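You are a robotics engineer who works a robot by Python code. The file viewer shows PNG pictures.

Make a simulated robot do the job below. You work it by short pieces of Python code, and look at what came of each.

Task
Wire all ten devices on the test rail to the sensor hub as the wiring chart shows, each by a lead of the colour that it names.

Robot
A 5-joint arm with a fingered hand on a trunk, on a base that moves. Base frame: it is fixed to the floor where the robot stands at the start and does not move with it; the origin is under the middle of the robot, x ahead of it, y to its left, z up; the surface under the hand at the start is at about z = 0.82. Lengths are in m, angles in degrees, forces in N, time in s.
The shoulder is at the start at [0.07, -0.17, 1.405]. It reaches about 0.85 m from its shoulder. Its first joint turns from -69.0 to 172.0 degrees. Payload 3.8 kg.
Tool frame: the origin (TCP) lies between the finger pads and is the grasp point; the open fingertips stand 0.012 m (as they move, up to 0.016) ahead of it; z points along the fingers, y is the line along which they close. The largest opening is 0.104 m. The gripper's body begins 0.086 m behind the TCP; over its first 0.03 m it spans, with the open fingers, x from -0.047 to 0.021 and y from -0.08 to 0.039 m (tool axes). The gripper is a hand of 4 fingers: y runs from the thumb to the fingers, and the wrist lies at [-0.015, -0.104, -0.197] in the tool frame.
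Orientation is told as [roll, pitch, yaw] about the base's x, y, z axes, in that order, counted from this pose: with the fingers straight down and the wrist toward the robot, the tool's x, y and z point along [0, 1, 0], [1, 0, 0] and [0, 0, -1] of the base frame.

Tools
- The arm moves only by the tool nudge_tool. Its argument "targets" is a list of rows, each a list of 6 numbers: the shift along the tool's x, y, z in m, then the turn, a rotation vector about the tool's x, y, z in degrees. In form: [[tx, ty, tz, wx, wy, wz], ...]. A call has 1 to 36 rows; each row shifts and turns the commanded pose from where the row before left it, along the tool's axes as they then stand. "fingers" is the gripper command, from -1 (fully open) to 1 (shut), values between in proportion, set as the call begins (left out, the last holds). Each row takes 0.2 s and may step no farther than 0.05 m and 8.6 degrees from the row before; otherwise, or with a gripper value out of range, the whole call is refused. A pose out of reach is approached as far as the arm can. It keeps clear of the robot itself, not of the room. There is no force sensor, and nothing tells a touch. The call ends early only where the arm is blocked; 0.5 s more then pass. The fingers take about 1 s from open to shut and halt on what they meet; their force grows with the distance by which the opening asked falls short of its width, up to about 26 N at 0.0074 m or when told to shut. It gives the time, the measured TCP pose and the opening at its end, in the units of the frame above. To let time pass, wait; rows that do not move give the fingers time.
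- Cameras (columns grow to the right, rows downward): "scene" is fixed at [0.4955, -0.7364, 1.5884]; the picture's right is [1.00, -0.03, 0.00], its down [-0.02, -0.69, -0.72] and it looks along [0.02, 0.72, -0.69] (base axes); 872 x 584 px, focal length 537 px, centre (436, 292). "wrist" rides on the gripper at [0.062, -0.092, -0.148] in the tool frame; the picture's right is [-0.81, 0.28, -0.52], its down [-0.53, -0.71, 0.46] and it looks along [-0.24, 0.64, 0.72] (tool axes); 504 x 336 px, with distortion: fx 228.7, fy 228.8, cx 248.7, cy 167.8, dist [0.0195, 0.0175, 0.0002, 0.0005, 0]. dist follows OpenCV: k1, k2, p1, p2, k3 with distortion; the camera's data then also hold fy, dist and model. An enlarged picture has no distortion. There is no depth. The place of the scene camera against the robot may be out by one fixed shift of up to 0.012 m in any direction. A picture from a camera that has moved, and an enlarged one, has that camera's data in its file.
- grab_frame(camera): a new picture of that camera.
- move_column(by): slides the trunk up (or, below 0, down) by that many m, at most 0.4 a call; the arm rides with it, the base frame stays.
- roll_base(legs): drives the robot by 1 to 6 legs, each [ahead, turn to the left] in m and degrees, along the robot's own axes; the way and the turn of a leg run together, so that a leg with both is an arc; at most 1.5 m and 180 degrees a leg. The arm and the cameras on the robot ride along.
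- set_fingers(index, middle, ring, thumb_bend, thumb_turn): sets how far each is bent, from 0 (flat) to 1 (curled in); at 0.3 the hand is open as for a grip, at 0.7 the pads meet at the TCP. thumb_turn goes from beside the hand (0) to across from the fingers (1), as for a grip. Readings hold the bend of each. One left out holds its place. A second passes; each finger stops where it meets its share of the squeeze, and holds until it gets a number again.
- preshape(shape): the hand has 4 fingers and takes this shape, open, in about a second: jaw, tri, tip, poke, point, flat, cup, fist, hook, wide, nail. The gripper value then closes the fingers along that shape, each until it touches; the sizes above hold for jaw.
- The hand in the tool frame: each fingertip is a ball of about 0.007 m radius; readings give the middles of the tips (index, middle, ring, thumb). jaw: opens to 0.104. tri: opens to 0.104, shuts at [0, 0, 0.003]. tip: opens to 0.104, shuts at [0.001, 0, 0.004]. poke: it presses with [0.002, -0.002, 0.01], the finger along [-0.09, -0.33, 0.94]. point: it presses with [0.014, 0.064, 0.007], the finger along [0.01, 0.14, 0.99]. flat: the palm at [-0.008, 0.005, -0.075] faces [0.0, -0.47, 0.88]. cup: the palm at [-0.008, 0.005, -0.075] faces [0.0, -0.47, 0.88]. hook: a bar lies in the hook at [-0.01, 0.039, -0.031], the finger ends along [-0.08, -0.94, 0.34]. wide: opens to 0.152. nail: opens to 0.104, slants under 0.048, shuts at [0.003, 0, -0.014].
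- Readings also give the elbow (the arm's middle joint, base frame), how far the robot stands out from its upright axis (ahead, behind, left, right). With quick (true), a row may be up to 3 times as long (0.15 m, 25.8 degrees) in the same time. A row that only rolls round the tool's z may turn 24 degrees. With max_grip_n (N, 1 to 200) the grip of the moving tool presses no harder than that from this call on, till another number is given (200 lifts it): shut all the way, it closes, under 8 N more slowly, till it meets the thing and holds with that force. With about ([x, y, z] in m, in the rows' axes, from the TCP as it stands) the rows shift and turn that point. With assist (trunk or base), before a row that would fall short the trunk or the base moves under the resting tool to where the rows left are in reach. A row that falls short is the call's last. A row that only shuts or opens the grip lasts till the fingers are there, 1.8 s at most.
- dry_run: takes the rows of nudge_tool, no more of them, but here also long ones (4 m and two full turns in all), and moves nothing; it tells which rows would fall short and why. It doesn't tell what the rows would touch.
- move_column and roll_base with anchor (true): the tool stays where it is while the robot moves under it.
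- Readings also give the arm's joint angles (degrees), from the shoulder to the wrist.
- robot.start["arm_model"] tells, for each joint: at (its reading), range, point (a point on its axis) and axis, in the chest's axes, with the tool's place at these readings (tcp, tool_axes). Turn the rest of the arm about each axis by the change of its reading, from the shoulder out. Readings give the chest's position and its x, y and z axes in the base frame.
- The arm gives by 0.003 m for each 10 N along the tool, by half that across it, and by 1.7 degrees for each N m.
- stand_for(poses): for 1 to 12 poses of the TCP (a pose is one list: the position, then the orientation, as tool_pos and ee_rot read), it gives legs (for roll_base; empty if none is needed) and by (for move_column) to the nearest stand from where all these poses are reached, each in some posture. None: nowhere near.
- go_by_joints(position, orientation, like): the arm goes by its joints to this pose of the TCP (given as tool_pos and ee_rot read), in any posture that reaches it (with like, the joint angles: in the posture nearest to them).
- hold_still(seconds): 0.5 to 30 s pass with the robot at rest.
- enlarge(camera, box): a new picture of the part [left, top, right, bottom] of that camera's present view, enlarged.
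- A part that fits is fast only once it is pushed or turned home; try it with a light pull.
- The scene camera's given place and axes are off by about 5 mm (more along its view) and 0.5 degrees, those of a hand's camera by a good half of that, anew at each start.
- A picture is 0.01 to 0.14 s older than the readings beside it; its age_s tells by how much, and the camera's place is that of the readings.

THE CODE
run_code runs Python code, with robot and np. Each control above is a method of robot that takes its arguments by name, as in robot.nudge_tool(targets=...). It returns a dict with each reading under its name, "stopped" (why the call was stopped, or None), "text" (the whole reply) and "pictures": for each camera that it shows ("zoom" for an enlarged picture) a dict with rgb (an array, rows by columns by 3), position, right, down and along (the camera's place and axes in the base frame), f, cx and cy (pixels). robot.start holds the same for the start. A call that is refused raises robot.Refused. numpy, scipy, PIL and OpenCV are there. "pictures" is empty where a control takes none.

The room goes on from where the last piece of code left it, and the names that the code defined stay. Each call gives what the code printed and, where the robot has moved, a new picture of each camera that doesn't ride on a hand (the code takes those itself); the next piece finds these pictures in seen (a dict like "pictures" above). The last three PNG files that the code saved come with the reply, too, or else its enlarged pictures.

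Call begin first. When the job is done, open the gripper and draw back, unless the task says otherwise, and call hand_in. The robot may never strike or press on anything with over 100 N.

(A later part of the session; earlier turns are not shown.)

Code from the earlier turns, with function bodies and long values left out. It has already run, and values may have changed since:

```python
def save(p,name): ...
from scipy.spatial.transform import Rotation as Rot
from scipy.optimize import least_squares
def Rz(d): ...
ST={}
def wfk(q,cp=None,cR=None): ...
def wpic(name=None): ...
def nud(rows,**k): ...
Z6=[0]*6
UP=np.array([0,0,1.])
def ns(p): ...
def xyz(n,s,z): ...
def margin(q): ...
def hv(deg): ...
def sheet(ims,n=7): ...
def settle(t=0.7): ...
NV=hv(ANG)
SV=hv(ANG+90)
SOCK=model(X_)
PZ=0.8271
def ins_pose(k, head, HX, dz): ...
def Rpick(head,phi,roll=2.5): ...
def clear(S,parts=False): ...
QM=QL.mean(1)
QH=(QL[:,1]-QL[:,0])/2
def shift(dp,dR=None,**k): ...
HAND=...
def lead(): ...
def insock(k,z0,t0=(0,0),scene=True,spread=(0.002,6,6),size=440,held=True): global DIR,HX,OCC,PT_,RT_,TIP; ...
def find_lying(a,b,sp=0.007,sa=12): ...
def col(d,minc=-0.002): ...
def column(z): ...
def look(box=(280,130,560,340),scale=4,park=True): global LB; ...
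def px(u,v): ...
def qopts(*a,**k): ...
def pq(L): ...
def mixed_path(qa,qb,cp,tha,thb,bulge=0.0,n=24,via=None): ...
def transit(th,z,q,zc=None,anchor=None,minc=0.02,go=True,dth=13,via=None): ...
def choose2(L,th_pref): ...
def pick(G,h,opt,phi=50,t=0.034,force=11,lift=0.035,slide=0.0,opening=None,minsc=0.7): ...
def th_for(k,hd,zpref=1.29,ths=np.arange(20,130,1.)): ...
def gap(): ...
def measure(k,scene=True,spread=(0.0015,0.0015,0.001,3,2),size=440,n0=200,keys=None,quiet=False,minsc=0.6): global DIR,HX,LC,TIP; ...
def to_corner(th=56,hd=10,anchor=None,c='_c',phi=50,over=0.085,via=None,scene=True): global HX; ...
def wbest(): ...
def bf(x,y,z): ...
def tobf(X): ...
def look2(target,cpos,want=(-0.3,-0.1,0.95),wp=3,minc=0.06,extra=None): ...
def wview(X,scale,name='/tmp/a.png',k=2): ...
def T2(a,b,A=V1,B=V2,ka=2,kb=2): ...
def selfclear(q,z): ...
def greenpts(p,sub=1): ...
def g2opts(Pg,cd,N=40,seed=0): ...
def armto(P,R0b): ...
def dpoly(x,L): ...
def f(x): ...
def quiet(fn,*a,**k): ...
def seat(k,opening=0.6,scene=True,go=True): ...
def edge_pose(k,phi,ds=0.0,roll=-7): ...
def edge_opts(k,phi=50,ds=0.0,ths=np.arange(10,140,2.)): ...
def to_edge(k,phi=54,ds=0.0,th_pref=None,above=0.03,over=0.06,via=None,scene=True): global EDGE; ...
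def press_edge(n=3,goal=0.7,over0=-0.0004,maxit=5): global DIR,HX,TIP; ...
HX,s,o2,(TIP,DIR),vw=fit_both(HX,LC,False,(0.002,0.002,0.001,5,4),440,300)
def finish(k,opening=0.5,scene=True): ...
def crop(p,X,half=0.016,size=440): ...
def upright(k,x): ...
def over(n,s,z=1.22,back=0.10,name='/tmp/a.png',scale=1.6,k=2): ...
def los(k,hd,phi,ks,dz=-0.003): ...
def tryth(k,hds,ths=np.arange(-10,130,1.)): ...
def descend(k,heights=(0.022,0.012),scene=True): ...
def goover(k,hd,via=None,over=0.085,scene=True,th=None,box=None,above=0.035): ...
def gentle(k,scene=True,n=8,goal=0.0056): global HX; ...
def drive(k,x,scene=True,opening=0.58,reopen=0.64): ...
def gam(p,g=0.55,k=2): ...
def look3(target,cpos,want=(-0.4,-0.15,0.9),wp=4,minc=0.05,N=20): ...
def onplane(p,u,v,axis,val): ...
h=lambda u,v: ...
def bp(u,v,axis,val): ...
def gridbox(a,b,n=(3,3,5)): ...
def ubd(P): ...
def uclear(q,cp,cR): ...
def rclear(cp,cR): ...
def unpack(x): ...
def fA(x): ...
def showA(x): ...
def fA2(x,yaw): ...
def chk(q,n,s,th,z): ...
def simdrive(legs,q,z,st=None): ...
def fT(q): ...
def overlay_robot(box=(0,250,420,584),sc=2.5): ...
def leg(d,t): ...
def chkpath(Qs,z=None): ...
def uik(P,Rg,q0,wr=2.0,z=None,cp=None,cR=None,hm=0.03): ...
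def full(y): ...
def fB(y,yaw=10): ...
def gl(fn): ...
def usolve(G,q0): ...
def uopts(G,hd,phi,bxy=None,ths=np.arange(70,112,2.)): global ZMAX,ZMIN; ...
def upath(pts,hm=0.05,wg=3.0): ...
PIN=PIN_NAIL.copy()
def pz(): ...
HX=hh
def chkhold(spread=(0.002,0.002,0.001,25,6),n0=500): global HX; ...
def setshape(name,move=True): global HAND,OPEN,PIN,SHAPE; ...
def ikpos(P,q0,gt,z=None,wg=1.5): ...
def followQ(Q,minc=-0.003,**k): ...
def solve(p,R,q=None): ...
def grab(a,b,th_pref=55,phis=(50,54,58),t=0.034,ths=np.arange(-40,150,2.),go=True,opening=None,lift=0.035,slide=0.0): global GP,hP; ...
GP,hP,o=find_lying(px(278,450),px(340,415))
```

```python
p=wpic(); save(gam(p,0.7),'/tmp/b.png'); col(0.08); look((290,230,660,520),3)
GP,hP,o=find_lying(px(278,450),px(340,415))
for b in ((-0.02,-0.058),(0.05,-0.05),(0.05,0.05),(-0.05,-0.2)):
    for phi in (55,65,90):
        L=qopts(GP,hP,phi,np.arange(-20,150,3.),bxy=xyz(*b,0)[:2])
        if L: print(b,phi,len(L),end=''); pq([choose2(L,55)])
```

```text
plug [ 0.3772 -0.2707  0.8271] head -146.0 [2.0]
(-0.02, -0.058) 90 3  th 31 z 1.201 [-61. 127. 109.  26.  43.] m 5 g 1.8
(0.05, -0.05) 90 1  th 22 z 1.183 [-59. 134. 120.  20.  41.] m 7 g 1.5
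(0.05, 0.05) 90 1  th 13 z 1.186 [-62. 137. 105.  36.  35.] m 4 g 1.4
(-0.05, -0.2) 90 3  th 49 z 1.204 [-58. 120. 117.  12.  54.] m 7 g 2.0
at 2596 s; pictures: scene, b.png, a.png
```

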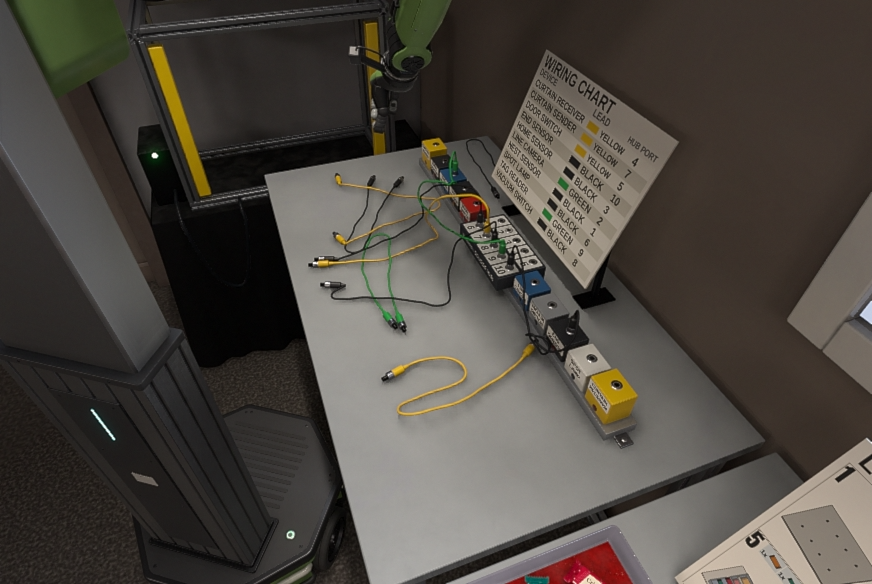

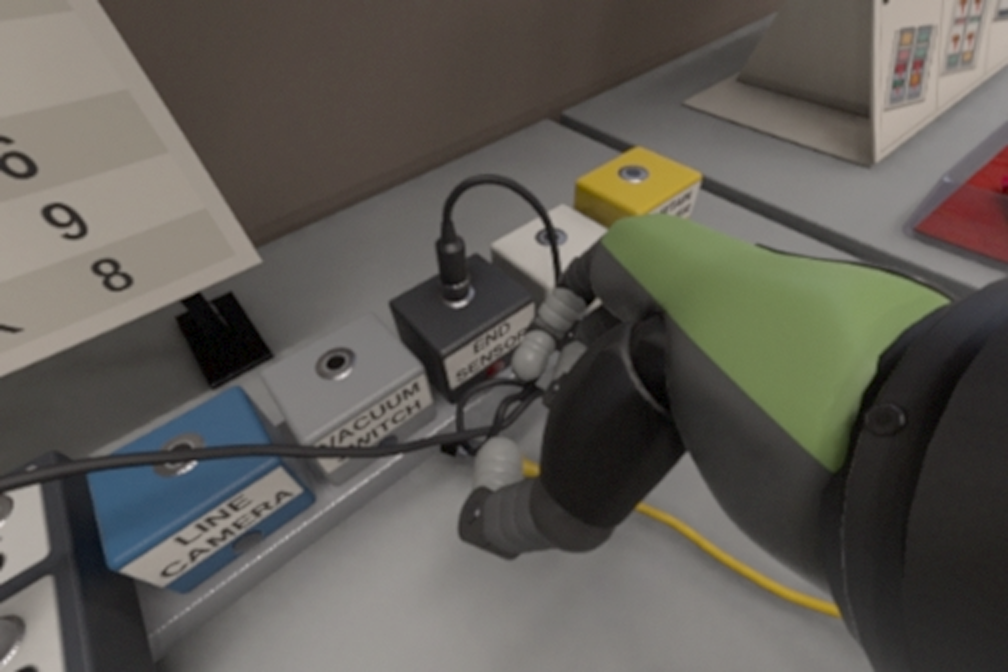

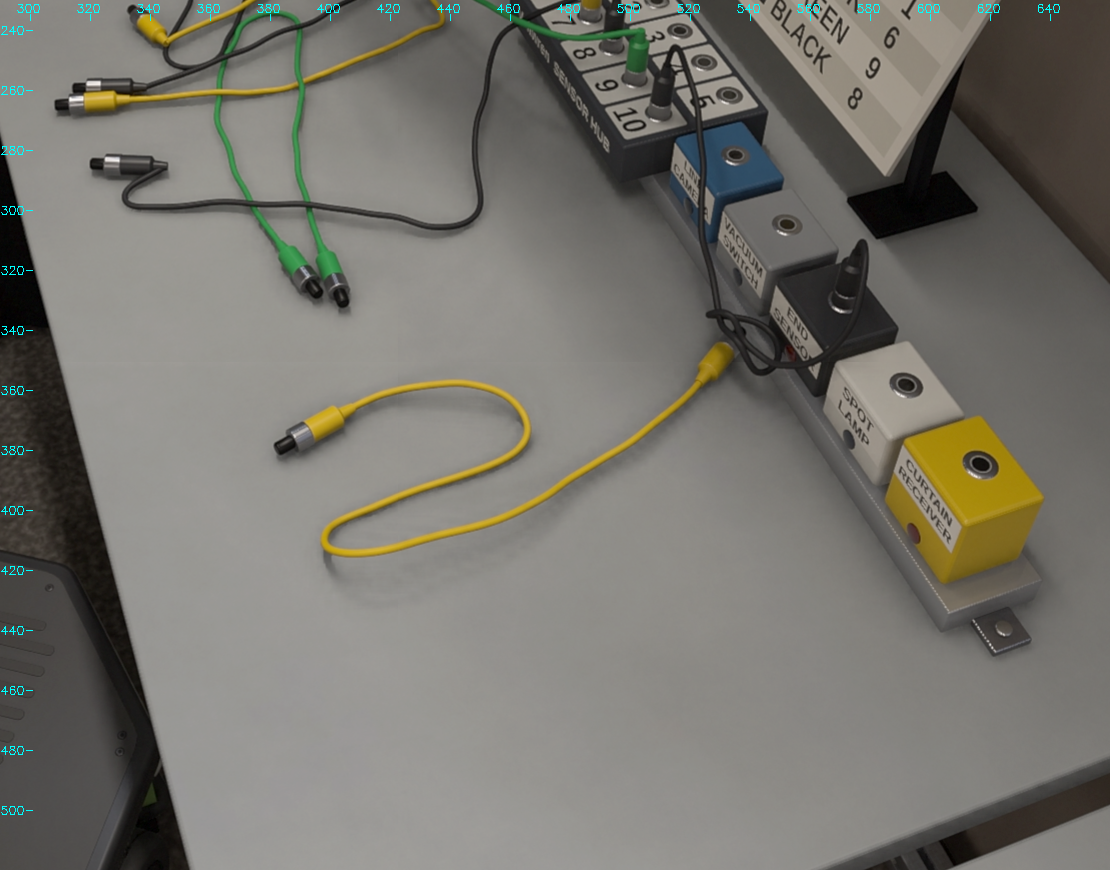

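```python
for phi in (100,110,120):
    L=qopts(GP,hP,phi,np.arange(-20,150,3.))
    if L: print(phi,len(L),[int(l[0]) for l in L],end=''); pq([choose2(L,50)])
Gp=xyz(0.45,-0.24,PZ)
for hd in (110,125,140):
  for phi in (110,90,70,55):
    L=qopts(Gp,hd,phi,np.arange(20,80,2.))
    if L: print(hd,phi,int(L[0][0]),int(L[-1][0]),end=''); pq([choose2(L,48)])
```

```text
100 3 [28, 31, 34]  th 31 z 1.210 [-59. 119. 113.  18.  33.] m 6 g 2.0
110 4 [28, 31, 34, 37]  th 31 z 1.213 [-57. 110. 117.  12.  21.] m 8 g 2.1
120 10 [28, 31, 34, 37, 40, 43, 46, 67, 70, 73]  th 31 z 1.216 [-55. 100. 119.   8.   8.] m 10 g 2.3
110 110 38 52  th 42 z 1.219 [-16.  36. 130. -92.  32.] m 13 g 3.3
110 90 46 56  th 54 z 1.285 [-55.  74. 121. -50. 102.] m 11 g 1.5
110 70 36 60  th 48 z 1.287 [-50.  70. 112. -24. 105.] m 15 g 1.9
110 55 34 60  th 48 z 1.300 [-47.  63. 101.  -2. 106.] m 18 g 2.0
125 110 26 54  th 54 z 1.268 [-46.  64. 126. -66.  66.] m 17 g 2.5
125 90 34 60  th 56 z 1.331 [-51.  63. 110. -33.  80.] m 14 g 1.5
125 70 34 66  th 48 z 1.281 [-53.  78. 108. -10. 100.] m 12 g 2.2
125 55 36 70  th 48 z 1.273 [-51.  74.  98.  11. 106.] m 14 g 2.3
140 110 38 50  th 50 z 1.253 [-49.  73. 127. -53.  60.] m 17 g 1.2
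140 90 34 66  th 62 z 1.379 [-52.  56.  96. -14.  66.] m 14 g 1.8
140 70 36 74  th 40 z 1.216 [-53.  99. 110.   2. 103.] m 13 g 2.2
140 55 38 78  th 42 z 1.208 [-52.  93. 100.  22. 109.] m 14 g 2.3
at 2596 s; pictures: none, as the robot has not moved
```

```python
def lay(G,hd,phi,th_pref=None,run=0.08,via=None,hgt=0.05,rel=0.45,ths=np.arange(-20,150,2.),th=None):
    # carry the held plug to G, arriving along its heading, and let go
    L=[l for l in qopts(G,hd,phi,ths) if l[1]<1.43]; assert L,'no posture'; th,z,q,g=choose2(L,ST['th'] if th_pref is None else th_pref); pq([(th,z,q,g)]); R=Rpick(hd,phi,0)
    cp=np.r_[ST['cp'][:2],z]; qs=q.copy(); ps_=G-R@PIN-hv(hd)*run
    qs=least_squares(lambda x:np.r_[(wfk(x,cp,Rz(th))[0]-ps_)*200,Rot.from_matrix(wfk(x,cp,Rz(th))[1]@R.T).as_rotvec()*2,np.maximum(np.abs(x-QM)-(QH-4),0)*1.0],q).x
    zc=min(1.48,max(ST['cp'][2]+PZ+hgt-(ST['p']+ST['R']@PIN)[2],z+hgt)); transit(th,z,qs,zc,via=via,minc=0.006,dth=9)
    q,z=solve(G-R@PIN,R,q); column(z+0.022); followQ(mixed_path(ST['q'].copy(),q,ST['cp'],ST['th'],ST['th'],0,8)[1:],step=0.012); print(' gap',gap())
    col(PZ+0.003-(ST['p']+ST['R']@PIN)[2]); nud([Z6]*3,fingers=rel); col(0.02); col(min(0.08,1.483-ST['cp'][2])); settle(0.5)
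o=grab(px(278,450),px(340,415),th_pref=33,phis=(110,),t=0.031)
```

```text
plug [ 0.3772 -0.2707  0.8271] head -146.0 [2.0]
phi 110
  th 30 z 1.206 [-56. 112. 117.  12.  22.] m 9 g 2.1
 pick offset [ -1.1   0.3 -18.9] head -145.5 [1.4]
 pick offset [-0.4 -0.2 -6.4] head -144.9 [1.27]
HX [ 31.2   2.3   0.9 113.   -1.4] [1.56] open 0.0123 [  3.1  12.8 -13.7   1.1 -14.4 -14.9]
w 0.1 gap 27.2
  hold [ 31.7   2.1   0.1 112.8  -0.3] [1.54] w 0.6 gap 26.7 [  3.1  12.2 -13.8   3.6 -14.5 -14.3]
at 2615 s; pictures: scene, a.png
```

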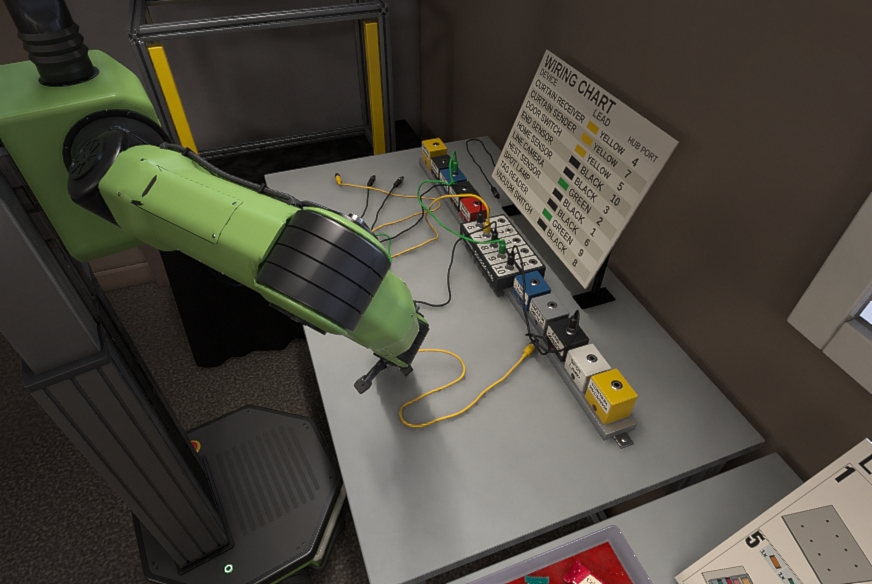

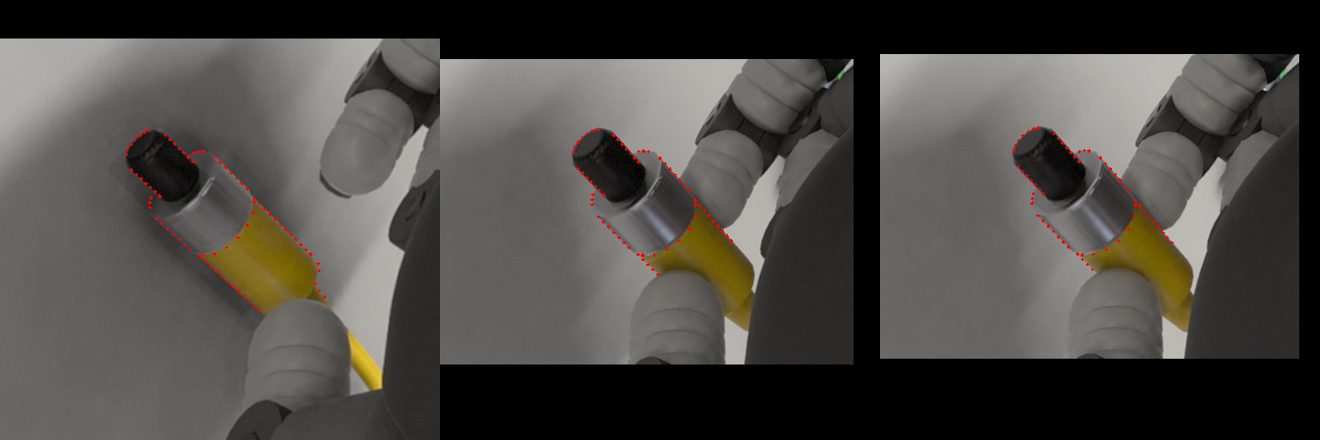

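```python
lay(xyz(0.475,-0.22,PZ),118,110,th_pref=48,run=0.08); look((290,230,660,520),3)
```

```text
th 40 z 1.226 [ -9.  29. 125. -87.  17.] m 18 g 3.1
 transit: zc 1.276 turns 2 clear 0.046 far 0.00 n 0.38..0.49 s -0.32..-0.26 z 0.86..0.89
 gap 25.4
at 2643 s; pictures: scene, a.png
```

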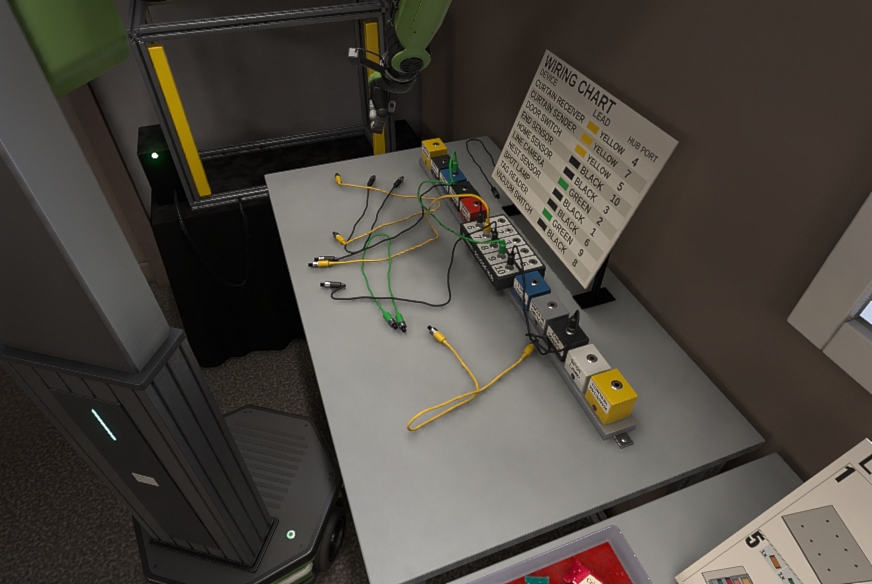

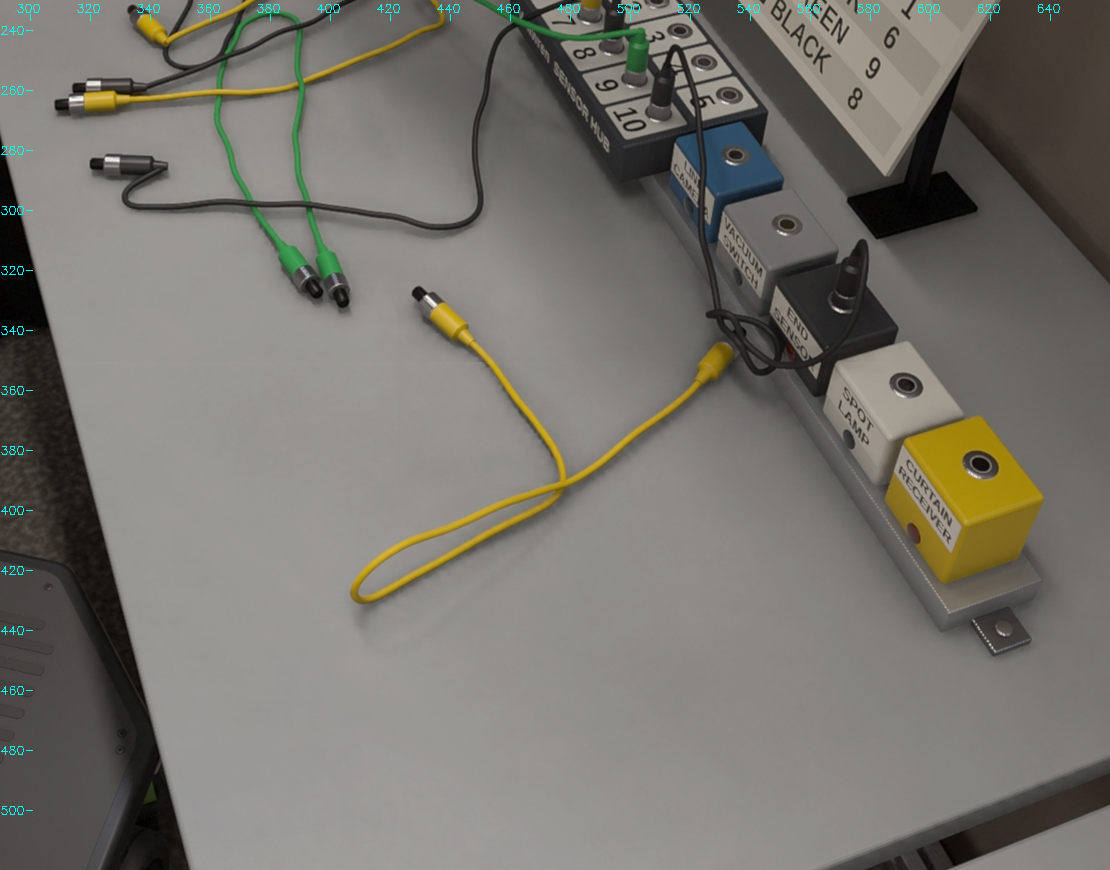

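```python
o=grab(px(415,288),px(462,335),th_pref=48,phis=(55,58),t=0.033)
```

```text
plug [ 0.4753 -0.2198  0.8271] head 126.7 [2.16]
phi 55
  th 48 z 1.246 [-50.  80. 101.   9. 112.] m 16 g 2.3
 pick offset [  0.1  -0.9 -17. ] head 126.4 [1.4]
 pick offset [-0.3  0.6 -5.8] head 126.3 [1.76]
HX [33.2  2.1  0.4 68.6 -1.9] [1.83] open 0.0093 [  3.3  11.1 -13.4   3.8 -14.  -15.5]
w -0.3 gap 25.1
  hold [33.1  1.1  0.3 68.5 -2.5] [1.82] w -1.1 gap 25.1 [  3.3  11.1 -13.4   3.8 -14.  -15.5]
at 2658 s; pictures: scene, a.png
```

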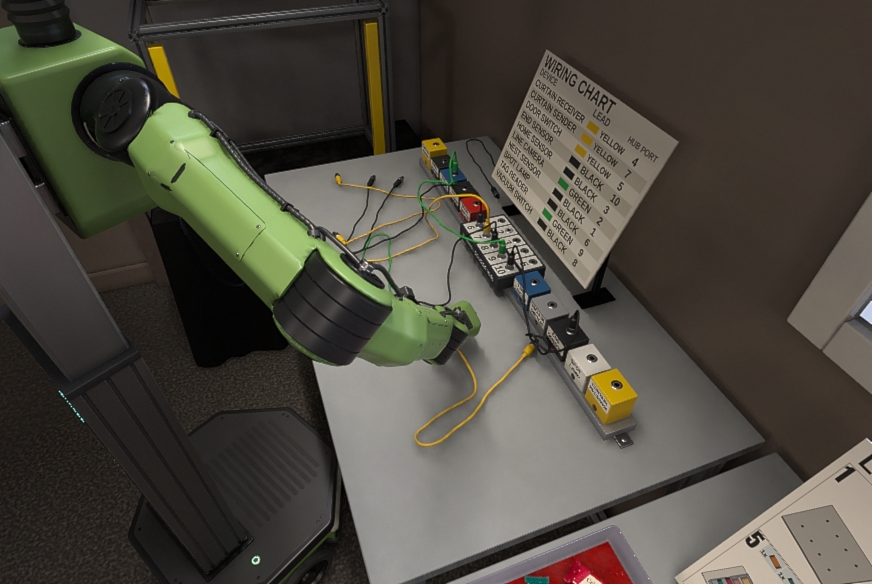

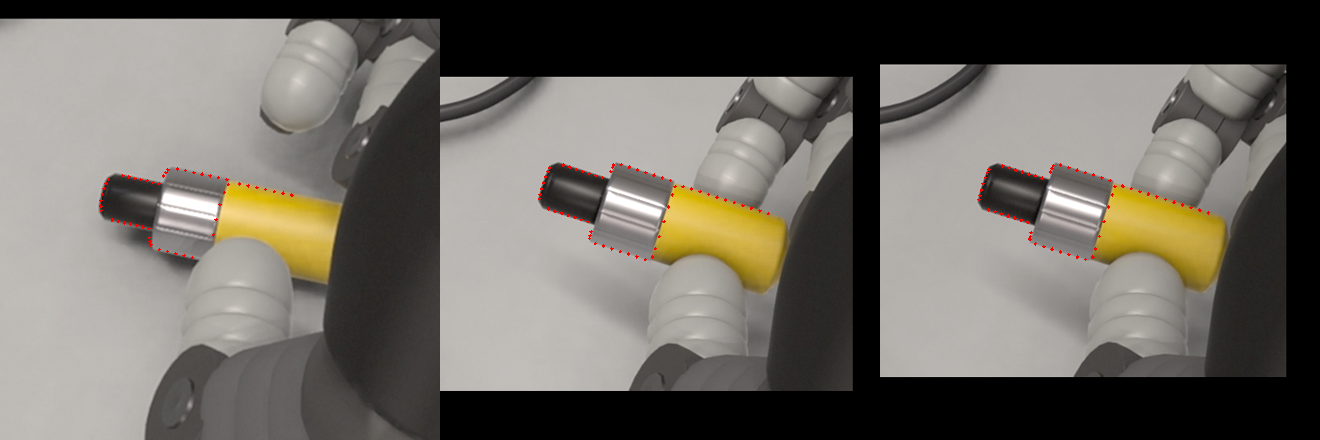

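```python
HX[1]=0.0;HX[2]=-0.001
for hd in (-40,-30,-20,-10):
    try:
        th=th_for('CR',hd,ths=np.arange(10,135,1.)); p_,R_=ins_pose('CR',hd,HX,-0.0115); S=np.c_[p_+HAND[:,:3]@R_.T,HAND[:,3]]; print('   hand clr',np.round(clear(S).min(),3),np.argmin(clear(S)))
    except AssertionError: print('none',hd)
o=goover('CR',-20,via=xyz(0.55,-0.36,1))
```

```text
posture CR -40 th 40.0 z 1.405 g 1.4 [ 10.  41.  40.  17. -33.]
   hand clr 0.015 5
 posture CR -30 th 43.0 z 1.340 g 1.2 [ -5.  54.  55.  17. -18.]
   hand clr 0.015 5
 posture CR -20 th 44.0 z 1.290 g 1.5 [-13.  63.  58.  26. -10.]
   hand clr 0.015 5
 posture CR -10 th 49.0 z 1.289 g 2.3 [-15.  65.  43.  46.  -9.]
   hand clr 0.015 5
 posture CR -20 th 44.0 z 1.290 g 1.5 [-13.  63.  58.  26. -10.]
 transit: zc 1.375 turns 1 clear 0.079 far 0.00 n 0.47..0.70 s -0.47..-0.22 z 0.94..1.01
  loc [ 0.4 -0.3 -0.4] ['CR', 'SL'] of 2
HX [32.9  0.2 -0.8 68.2 -0.9] [1.24, 0.56] | tip-sock n,s,z [-1.3 -0.7 31.4] tilt [0.7 1.6] gap 24.9
w -1.1 gap 24.9 [  3.1  10.6 -13.1   3.2 -14.3 -14.8]
at 2671 s; pictures: scene, b.png, a.png
```

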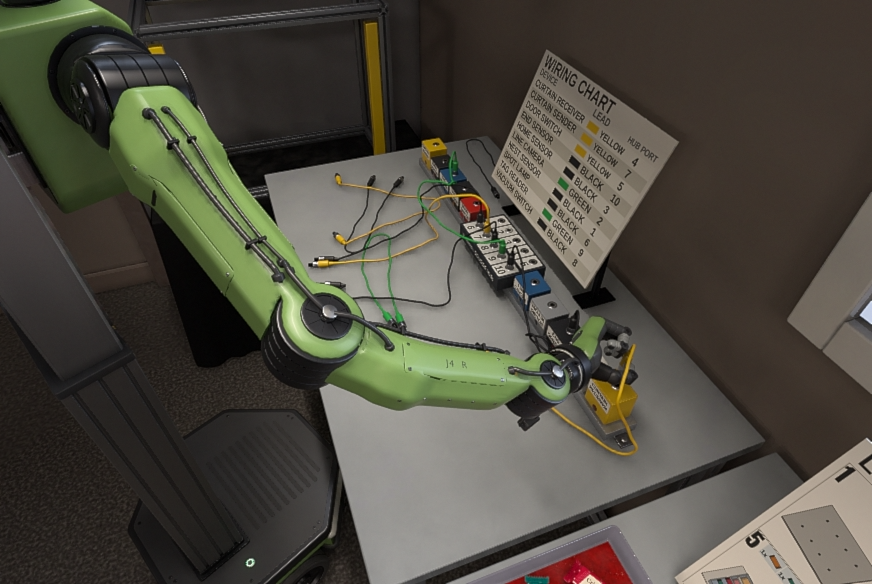

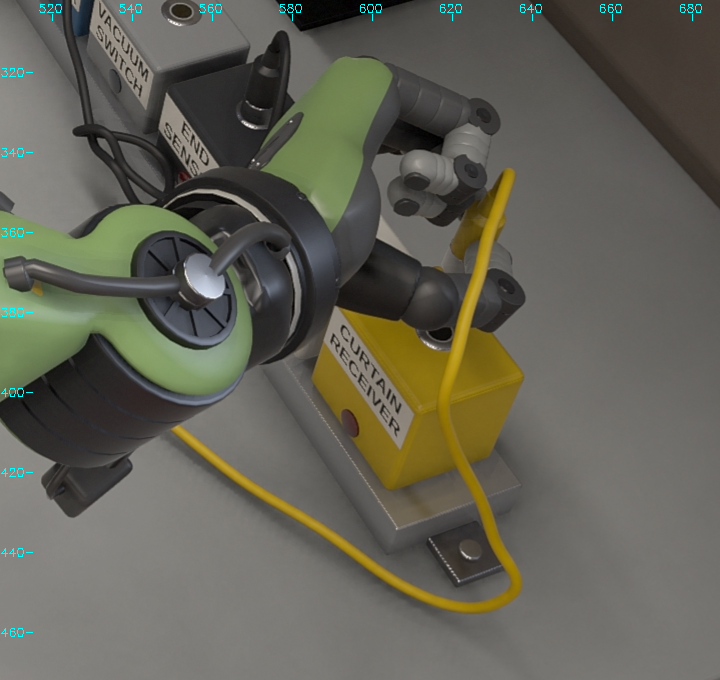

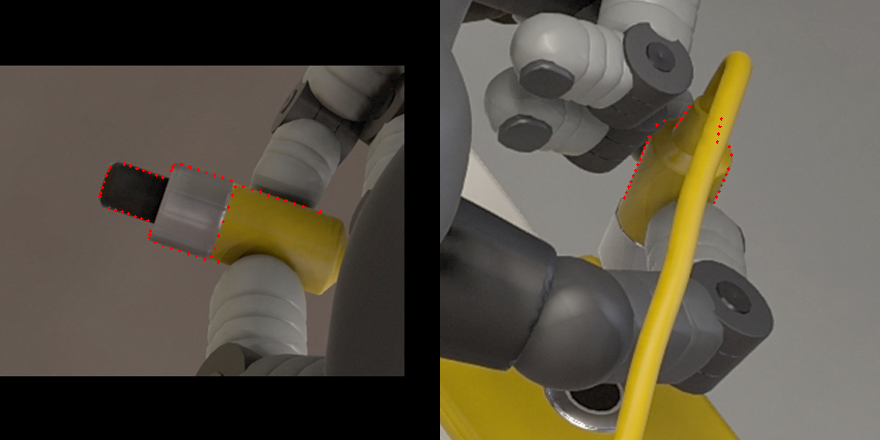

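```python
x=gentle('CR',n=9)
```

```text
HX [33.5 -0.3 -0.6 68.9  2. ] [1.21, 0.53] | tip-sock n,s,z [ 1.   2.6 21. ] tilt [1.  4.5] gap 24.4
HX [33.9 -0.3 -1.2 70.8 -0.2] [1.29, 0.52] | tip-sock n,s,z [-1.8 -2.4 11.4] tilt [-2.2 -1.3] gap 25.0
HX [33.1 -0.5 -1.  68.3  0.5] [1.29, 0.59] | tip-sock n,s,z [-0.3 -2.2 11.9] tilt [ 0.4 -1.6] gap 25.0
  loc [-0.6  0.5 -0.1] ['SL'] of 2
HX [33.5 -0.1 -0.6 71.  -2. ] [1.29, 0.53] | tip-sock n,s,z [-2.5 -0.9  3.4] tilt [-3. -3.] gap 25.0
  loc [-0.  0.  0.] ['SL'] of 2
HX [33.5 -0.3 -0.7 70.6 -1.8] [1.32, 0.53] | tip-sock n,s,z [0.  0.1 3.9] tilt [ 0.5 -0.2] gap 25.0
aligned [0.  0.1 3.9] w -1.8 25.0
  loc [0. 0. 0.] [] of 2
CR depth -1.1 tilt n 2.5 s 0.0 [1.1, 0.47] HX [31.8 -1.6 -1.8 68.9 -1.1] tool [14.4 -4.3 30.7] [  3.1  10.6 -13.1   2.5 -14.4 -14.4]
  loc [ 0.1 -0.2 -0.4] ['SL'] of 2
CR depth 2.5 tilt n -0.9 s 0.4 [0.89, 0.6] HX [33.2 -0.2 -1.2 72.2 -1.7] tool [14.7 -3.6 28.5] [  3.8  10.8 -13.5   2.7 -14.8 -16.2]
  loc [0. 0. 0.] [] of 2
CR depth 2.1 tilt n 2.4 s 1.4 [0.72, 0.55] HX [32.1 -1.8 -1.7 69.3  0.3] tool [14.6 -4.6 27.7] [  2.4  11.1 -14.3   1.6 -14.3 -15.1]
  loc [0. 0. 0.] [] of 2
CR depth 3.3 tilt n 3.0 s 2.1 [0.74, 0.42] HX [31.9 -3.3 -3.1 69.   1.2] tool [16.2 -4.3 26.5] [  3.7  10.5 -13.8   1.5 -13.9 -15. ]
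  loc [0. 0. 0.] [] of 2
CR depth 3.4 tilt n -7.9 s -4.2 [0.79, 0.51] HX [32.3  0.7  0.1 77.4 -8.3] tool [17.2 -1.  26.3] [  3.2  11.1 -12.6   2.3 -14.  -15.1]
  loc [0. 0. 0.] [] of 2
CR depth 3.6 tilt n -6.5 s -2.9 [0.77, 0.58] HX [31.4  0.8  0.3 76.4 -6.5] tool [16.3 -2.3 25.4] [  3.2  11.1 -12.6   1.6 -13.3 -16.6]
  not in; again
  loc [-0.4  0.1 -1. ] ['SL'] of 2
HX [33.2 -0.6 -0.8 73.   0.4] [1.23, 0.65] | tip-sock n,s,z [1.1 1.6 2.9] tilt [-1.1  2.7] gap 25.5
  loc [-0.1  0.2  0.4] ['SL'] of 2
HX [33.2  0.2 -1.1 72.3  0.1] [1.23, 0.58] | tip-sock n,s,z [-0.2 -1.6  3.9] tilt [ 0.2 -0.5] gap 25.8
  loc [-0.6  0.3 -0.6] ['SL'] of 2
HX [32.9 -0.6 -1.2 71.4 -0.9] [1.21, 0.61] | tip-sock n,s,z [0.5 0.2 3.7] tilt [ 0.8 -1.7] gap 24.9
aligned [0.5 0.2 3.7] w -0.9 24.9
  loc [0. 0. 0.] [] of 2
CR depth 1.9 tilt n 3.5 s 0.4 [0.81, 0.46] HX [32.2 -2.  -1.9 69.4  2. ] tool [14.7 -3.6 28.6] [  4.2  11.  -13.1   3.5 -13.9 -14.4]
  loc [0. 0. 0.] [] of 2
CR depth 1.3 tilt n -0.7 s -2.8 [0.96, 0.66] HX [32.3 -0.4 -0.8 72.6 -2.4] tool [14.9 -1.9 29. ] [  4.2  11.  -13.1   3.5 -13.9 -14.4]
  loc [0. 0. 0.] [] of 2
CR depth 2.6 tilt n -0.3 s -1.8 [0.93, 0.59] HX [32.1  0.6 -0.  72.6 -1.4] tool [13.4 -2.7 27.7] [  2.7  11.2 -14.    2.  -14.4 -14.7]
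  loc [0. 0. 0.] [] of 2
CR depth 3.9 tilt n 0.7 s -1.8 [0.87, 0.42] HX [31.5 -1.1 -1.  71.4 -1.1] tool [15.  -2.7 25.7] [  2.7  11.2 -14.    1.2 -13.7 -15.5]
  loc [0. 0. 0.] [] of 2
CR depth 4.5 tilt n 0.9 s -0.4 [0.79, 0.58] HX [31.5 -1.2 -0.8 71.7  0.3] tool [14.8 -3.7 25.1] [  2.7  11.2 -14.    1.2 -13.7 -15.5]
  loc [0. 0. 0.] [] of 2
CR depth 5.1 tilt n 0.9 s 1.6 [0.74, 0.63] HX [30.2 -2.  -1.5 72.4  2.2] tool [15.8 -4.2 23.3] [  3.4  10.4 -14.    2.9 -12.3 -15.1]
  loc [0. 0. 0.] [] of 2
CR depth 5.2 tilt n -0.4 s -0.7 [0.67, 0.66] HX [29.3 -1.6 -1.6 72.9 -0.3] tool [16.1 -2.8 22.2] [  3.8   8.7 -14.1   3.7 -13.4 -15.7]
  loc [0. 0. 0.] [] of 2
CR depth 6.5 tilt n -4.7 s -0.9 [0.61, 0.71] HX [29.3 -0.6 -1.  76.9 -1.7] tool [16.6 -2.6 20.8] [  3.4   8.5 -13.2   2.6 -13.2 -15.1]
at 2709 s; pictures: scene, a.png
```

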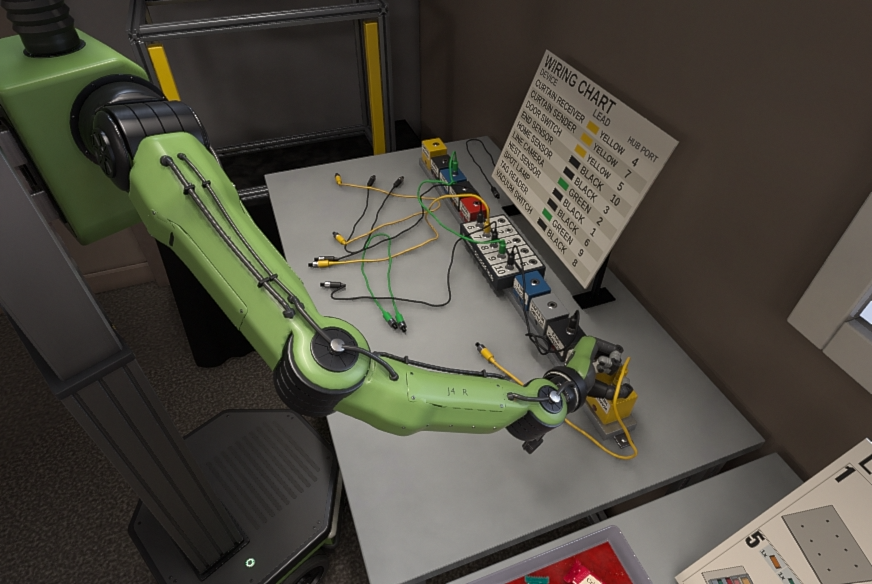

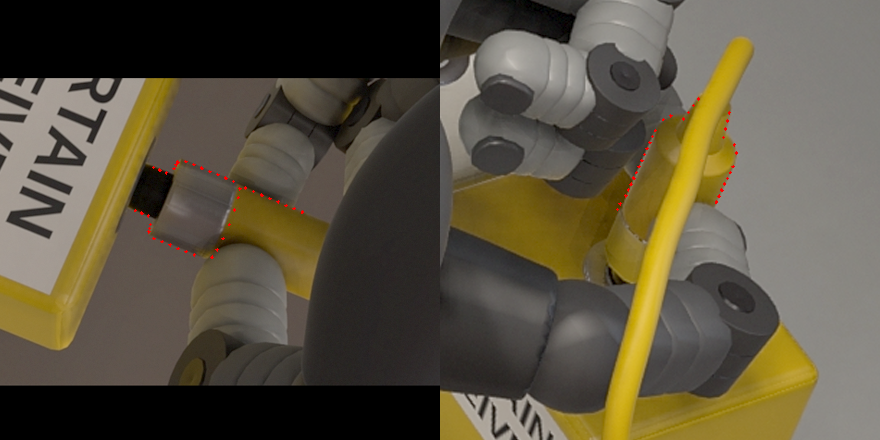

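```python
nud([Z6]*3,fingers=0.62); settle(0.5); x,o=insock('CR',0.0052,(0,0),spread=(0.002,5,5))
col(0.034-HX[0]); nud([Z6],fingers=1,max_grip_n=200); settle(0.5); x,o2=insock('CR',x[0],(0,0),spread=(0.002,5,5)); save(sheet(o+o2,4),'/tmp/b.png'); print(gap(),wbest())
for i in range(4):
    shift(-UP*0.002-0.001*lead()*[1,1,0]); settle(0.5); x,o=insock('CR',x[0]+0.0007,(0,0),spread=(0.002,4,4))
save(sheet(o,2),'/tmp/a.png')
```

```text
loc [0. 0. 0.] [] of 2
CR depth 4.8 tilt n -2.3 s -3.9 [0.44, 0.41] HX [27.2 -1.   0.1 73.9 -3.9] tool [15.6 -2.3 20.4] [  2.1  17.4 -13.4   3.1 -17.7 -15.1]
  loc [ 0.4 -0.3  0.2] ['SL'] of 2
CR depth 5.3 tilt n -2.5 s 0.7 [0.8, 0.59] HX [34.2 -1.6 -0.9 75.2  0.5] tool [17.  -4.  26.8] [  3.1  10.9 -14.    2.8 -13.2 -16.6]
24.1 -2.0
  loc [0. 0. 0.] [] of 2
CR depth 4.9 tilt n -3.8 s -1.5 [0.79, 0.57] HX [33.8 -0.3  0.2 75.9 -2.2] tool [16.2 -3.1 26.9] [  3.1  10.9 -14.    2.2 -13.1 -15.8]
  loc [0. 0. 0.] [] of 2
CR depth 4.7 tilt n 2.3 s 1.6 [0.76, 0.4] HX [32.9 -2.8 -1.8 71.1  2.7] tool [15.9 -4.6 26.5] [  3.1  10.9 -14.    2.2 -13.1 -15.8]
  loc [0. 0. 0.] [] of 2
CR depth 5.8 tilt n -1.8 s -0.5 [0.76, 0.45] HX [33.3 -2.3 -1.3 74.3 -0.5] tool [17.2 -3.1 25.5] [  3.1  10.9 -14.    1.6 -11.2 -15.8]
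  loc [0. 0. 0.] [] of 2
CR depth 5.9 tilt n -1.2 s 0.0 [0.77, 0.44] HX [33.2 -2.2 -1.2 74.   0.1] tool [16.9 -3.5 25.4] [  3.1  10.9 -14.    1.6 -11.2 -15.8]
at 2719 s; pictures: scene, b.png, a.png
```

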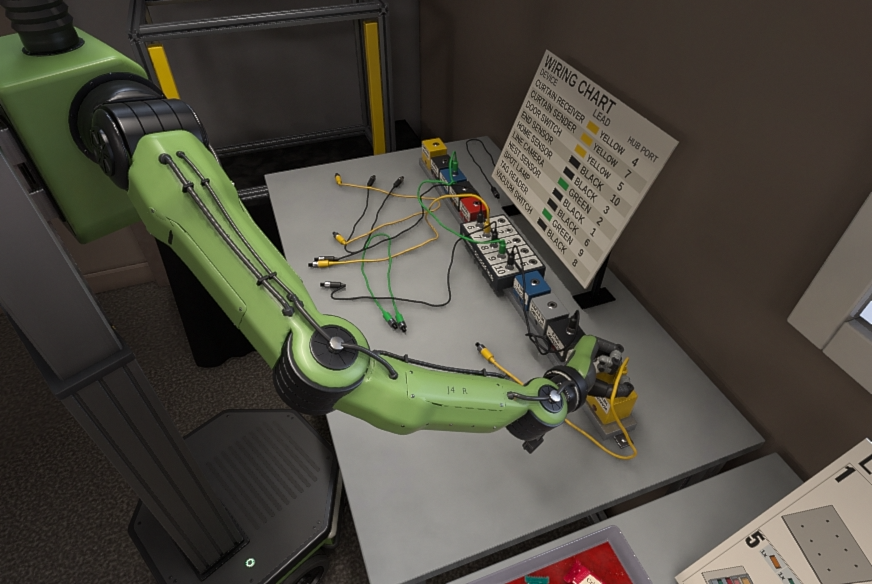

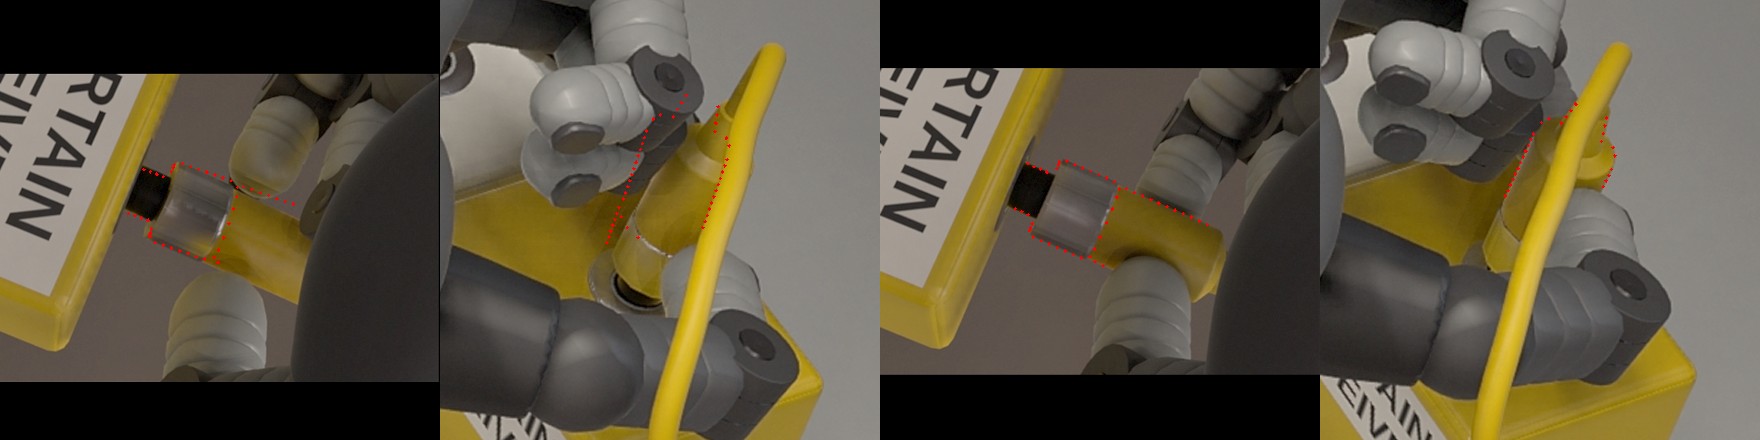

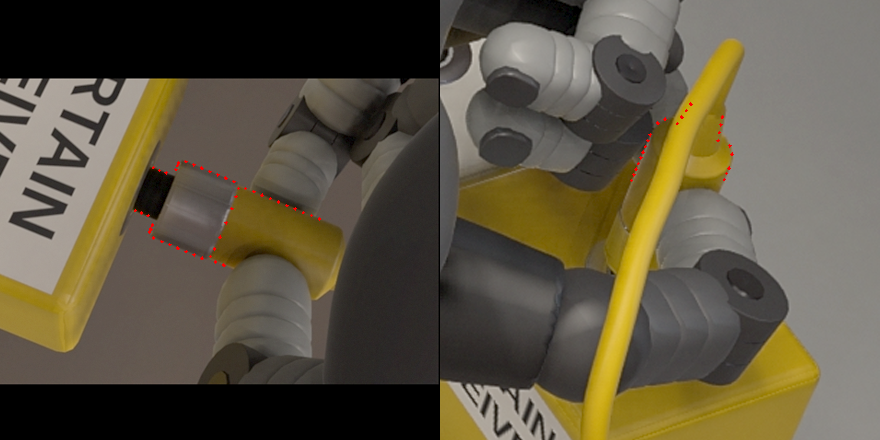

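```python
home=0
for i in range(8):
    shift(-UP*0.002-0.0005*lead()*[1,1,0]); settle(0.5); x,o=insock('CR',x[0]+0.0009,(0,0),spread=(0.0025,4,4)); home+=x[0]>0.011
    if home>=2 or HX[0]<0.029 or gap()<19: break
save(sheet(o,2),'/tmp/a.png')
```

```text
loc [0. 0. 0.] [] of 2
CR depth 5.8 tilt n -5.3 s -1.4 [0.7, 0.48] HX [33.1 -0.1  0.4 77.6 -2.7] tool [16.5 -3.1 25.4] [  3.1  10.9 -14.    1.6 -11.2 -15.8]
  loc [0. 0. 0.] [] of 2
CR depth 6.5 tilt n -5.1 s -1.6 [0.63, 0.44] HX [33.4  0.   0.6 77.4 -2.8] tool [16.2 -3.3 25. ] [  3.1  10.9 -14.    1.6 -11.2 -15.8]
  loc [0. 0. 0.] [] of 2
CR depth 6.9 tilt n -4.1 s 1.4 [0.67, 0.5] HX [33.1 -0.8 -0.3 77.2  0.5] tool [16.7 -4.3 24.3] [  3.1  10.9 -14.    1.6 -11.2 -15.8]
  loc [0. 0. 0.] [] of 2
CR depth 6.9 tilt n -4.2 s 1.6 [0.71, 0.51] HX [33.  -1.  -0.2 77.2  0.5] tool [16.9 -4.7 24.1] [  3.1  10.9 -14.    1.6 -11.2 -15.8]
  loc [0. 0. 0.] [] of 2
CR depth 8.2 tilt n -1.6 s 3.5 [0.66, 0.53] HX [33.2 -3.4 -1.7 76.   3.6] tool [18.5 -5.2 23.2] [  3.1  10.9 -14.    2.6 -13.1 -16. ]
  loc [0. 0. 0.] [] of 2
CR depth 8.4 tilt n -2.8 s 3.2 [0.65, 0.54] HX [33.1 -3.3 -1.6 77.   3. ] tool [18.8 -5.2 22.8] [  3.1  10.9 -14.    2.6 -13.1 -16. ]
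  loc [0. 0. 0.] [] of 2
CR depth 8.1 tilt n -8.9 s 1.6 [0.63, 0.51] HX [34.  -0.4  0.5 82.3 -0.3] tool [18.3 -4.8 23.8] [  3.9   9.8 -15.    2.6 -13.1 -16. ]
  loc [0. 0. 0.] [] of 2
CR depth 7.4 tilt n -3.9 s 4.5 [0.72, 0.49] HX [33.4 -3.3 -1.4 78.9  3.7] tool [19.3 -5.9 24.1] [  3.9   9.8 -15.    3.  -13.  -17.1]
at 2731 s; pictures: scene, a.png
```

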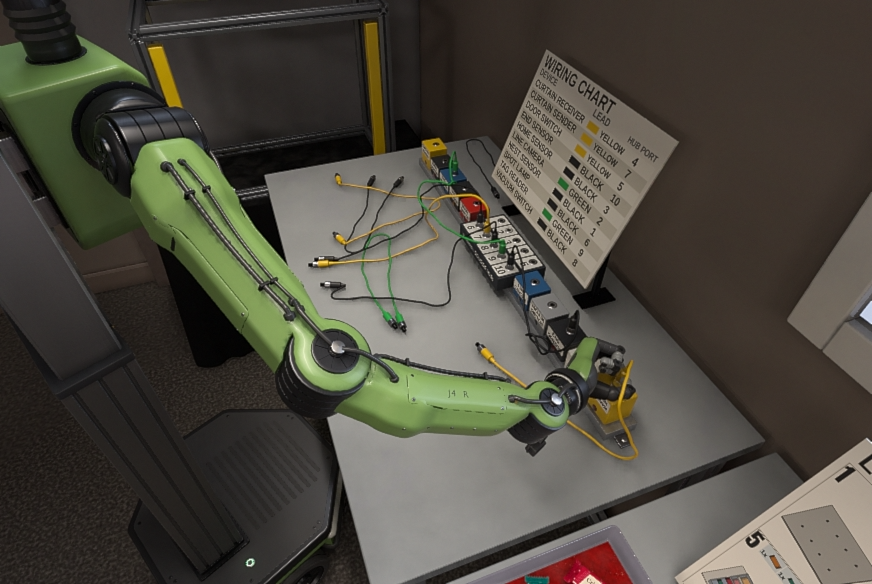

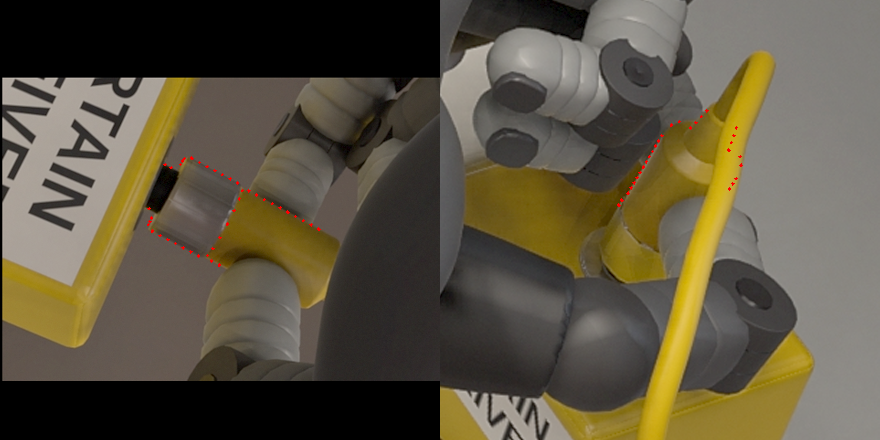

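```python
for i in range(4):
    shift(-NV*0.0016+SV*0.0011); settle(0.5); x,o=insock('CR',x[0]+0.0009,(-2,1),spread=(0.003,5,4))
    if x[0]>0.011 or ns(PT_-SOCK['CR'])[0]<0.0152: break
save(sheet(o,2),'/tmp/a.png')
```

```text
loc [0. 0. 0.] [] of 2
CR depth 7.4 tilt n -3.4 s 4.7 [0.72, 0.48] HX [33.5 -3.3 -1.4 78.5  4. ] tool [19.2 -6.1 24.2] [  3.9   9.8 -15.    2.4 -13.6 -15.8]
  loc [0. 0. 0.] [] of 2
CR depth 8.4 tilt n -1.5 s 4.7 [0.65, 0.53] HX [33.6 -2.6 -1.2 76.6  4.5] tool [17.5 -6.2 23.5] [  3.9   9.8 -15.    3.1 -13.3 -15.9]
  loc [0. 0. 0.] [] of 2
CR depth 8.6 tilt n 0.7 s 5.0 [0.65, 0.49] HX [33.6 -3.  -1.7 74.4  5.5] tool [16.9 -6.  23.4] [  3.9   9.8 -15.    2.5 -12.5 -15.8]
  loc [0. 0. 0.] [] of 2
CR depth 7.9 tilt n 3.4 s 3.1 [0.66, 0.48] HX [33.4 -1.6 -0.8 71.6  4.5] tool [14.  -5.7 24. ] [  3.9   9.8 -15.    2.3 -12.9 -15.6]
at 2737 s; pictures: scene, a.png
```

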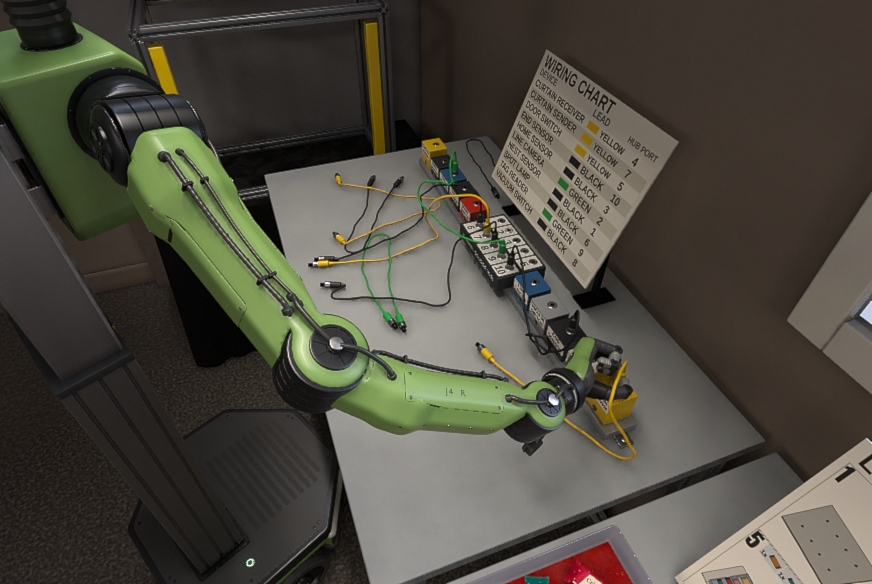

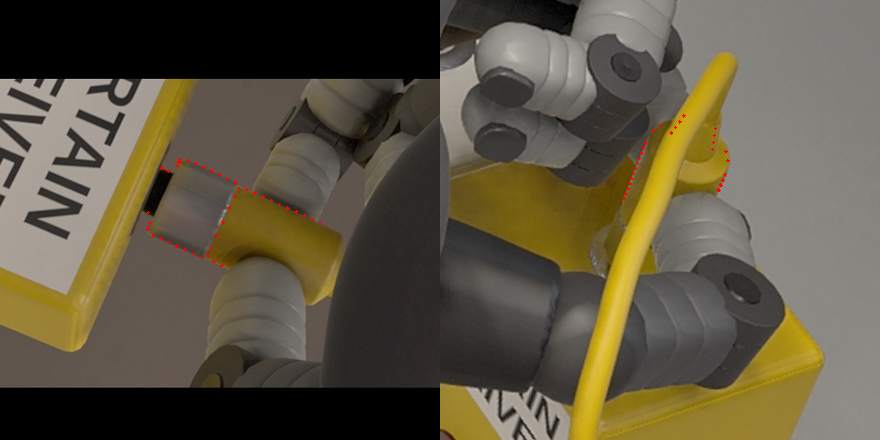

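```python
shift(NV*0.001+SV*0.002); settle(0.5); x,o=insock('CR',x[0]+0.0009,(0,1),spread=(0.003,5,4)); home=0
for i in range(5):
    if home>=2 or HX[0]<0.029 or gap()<19: break
    shift(-UP*0.0018+np.clip(np.r_[DIR[:2],0]*0.02,-0.0012,0.0012)); settle(0.5); x,o=insock('CR',x[0]+0.001,(0,0),spread=(0.003,5,4)); home+=x[0]>0.011
save(sheet(o,2),'/tmp/a.png')
```

```text
loc [0. 0. 0.] [] of 2
CR depth 7.9 tilt n -1.5 s -0.4 [0.62, 0.55] HX [33.7 -0.3  0.2 75.2 -0.3] tool [14.9 -4.  24.2] [  3.9   9.8 -15.    2.3 -12.9 -15.6]
  loc [0. 0. 0.] [] of 2
CR depth 7.4 tilt n -0.9 s -0.9 [0.66, 0.49] HX [33.5 -0.6 -0.2 74.6 -0.5] tool [14.9 -3.4 24.5] [  3.9   9.8 -15.    2.2 -13.2 -16.1]
  loc [0. 0. 0.] [] of 2
CR depth 9.0 tilt n -0.9 s -0.2 [0.57, 0.54] HX [32.9 -0.4 -0.1 74.8  0.3] tool [14.7 -3.8 22.4] [  3.7   9.8 -13.9   2.2 -13.2 -16.1]
  loc [0. 0. 0.] [] of 2
CR depth 9.0 tilt n -0.7 s -0.4 [0.59, 0.55] HX [32.7 -0.4 -0.1 74.5  0.2] tool [14.5 -3.7 22.2] [  3.7   9.8 -13.9   2.2 -13.2 -16.1]
  loc [0. 0. 0.] [] of 2
CR depth 9.0 tilt n 1.9 s 0.9 [0.65, 0.39] HX [32.7 -2.2 -1.4 72.5  2. ] tool [15.7 -4.4 22.3] [  3.7   9.8 -13.9   2.2 -13.2 -16.1]
  loc [0. 0. 0.] [] of 2
CR depth 9.5 tilt n -4.4 s -3.8 [0.3, 0.53] HX [31.8 -0.6 -0.4 77.6 -4.2] tool [16.6 -2.2 20.8] [  3.7   9.8 -13.9   2.2 -13.2 -16.1]
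at 2746 s; pictures: scene, a.png
```

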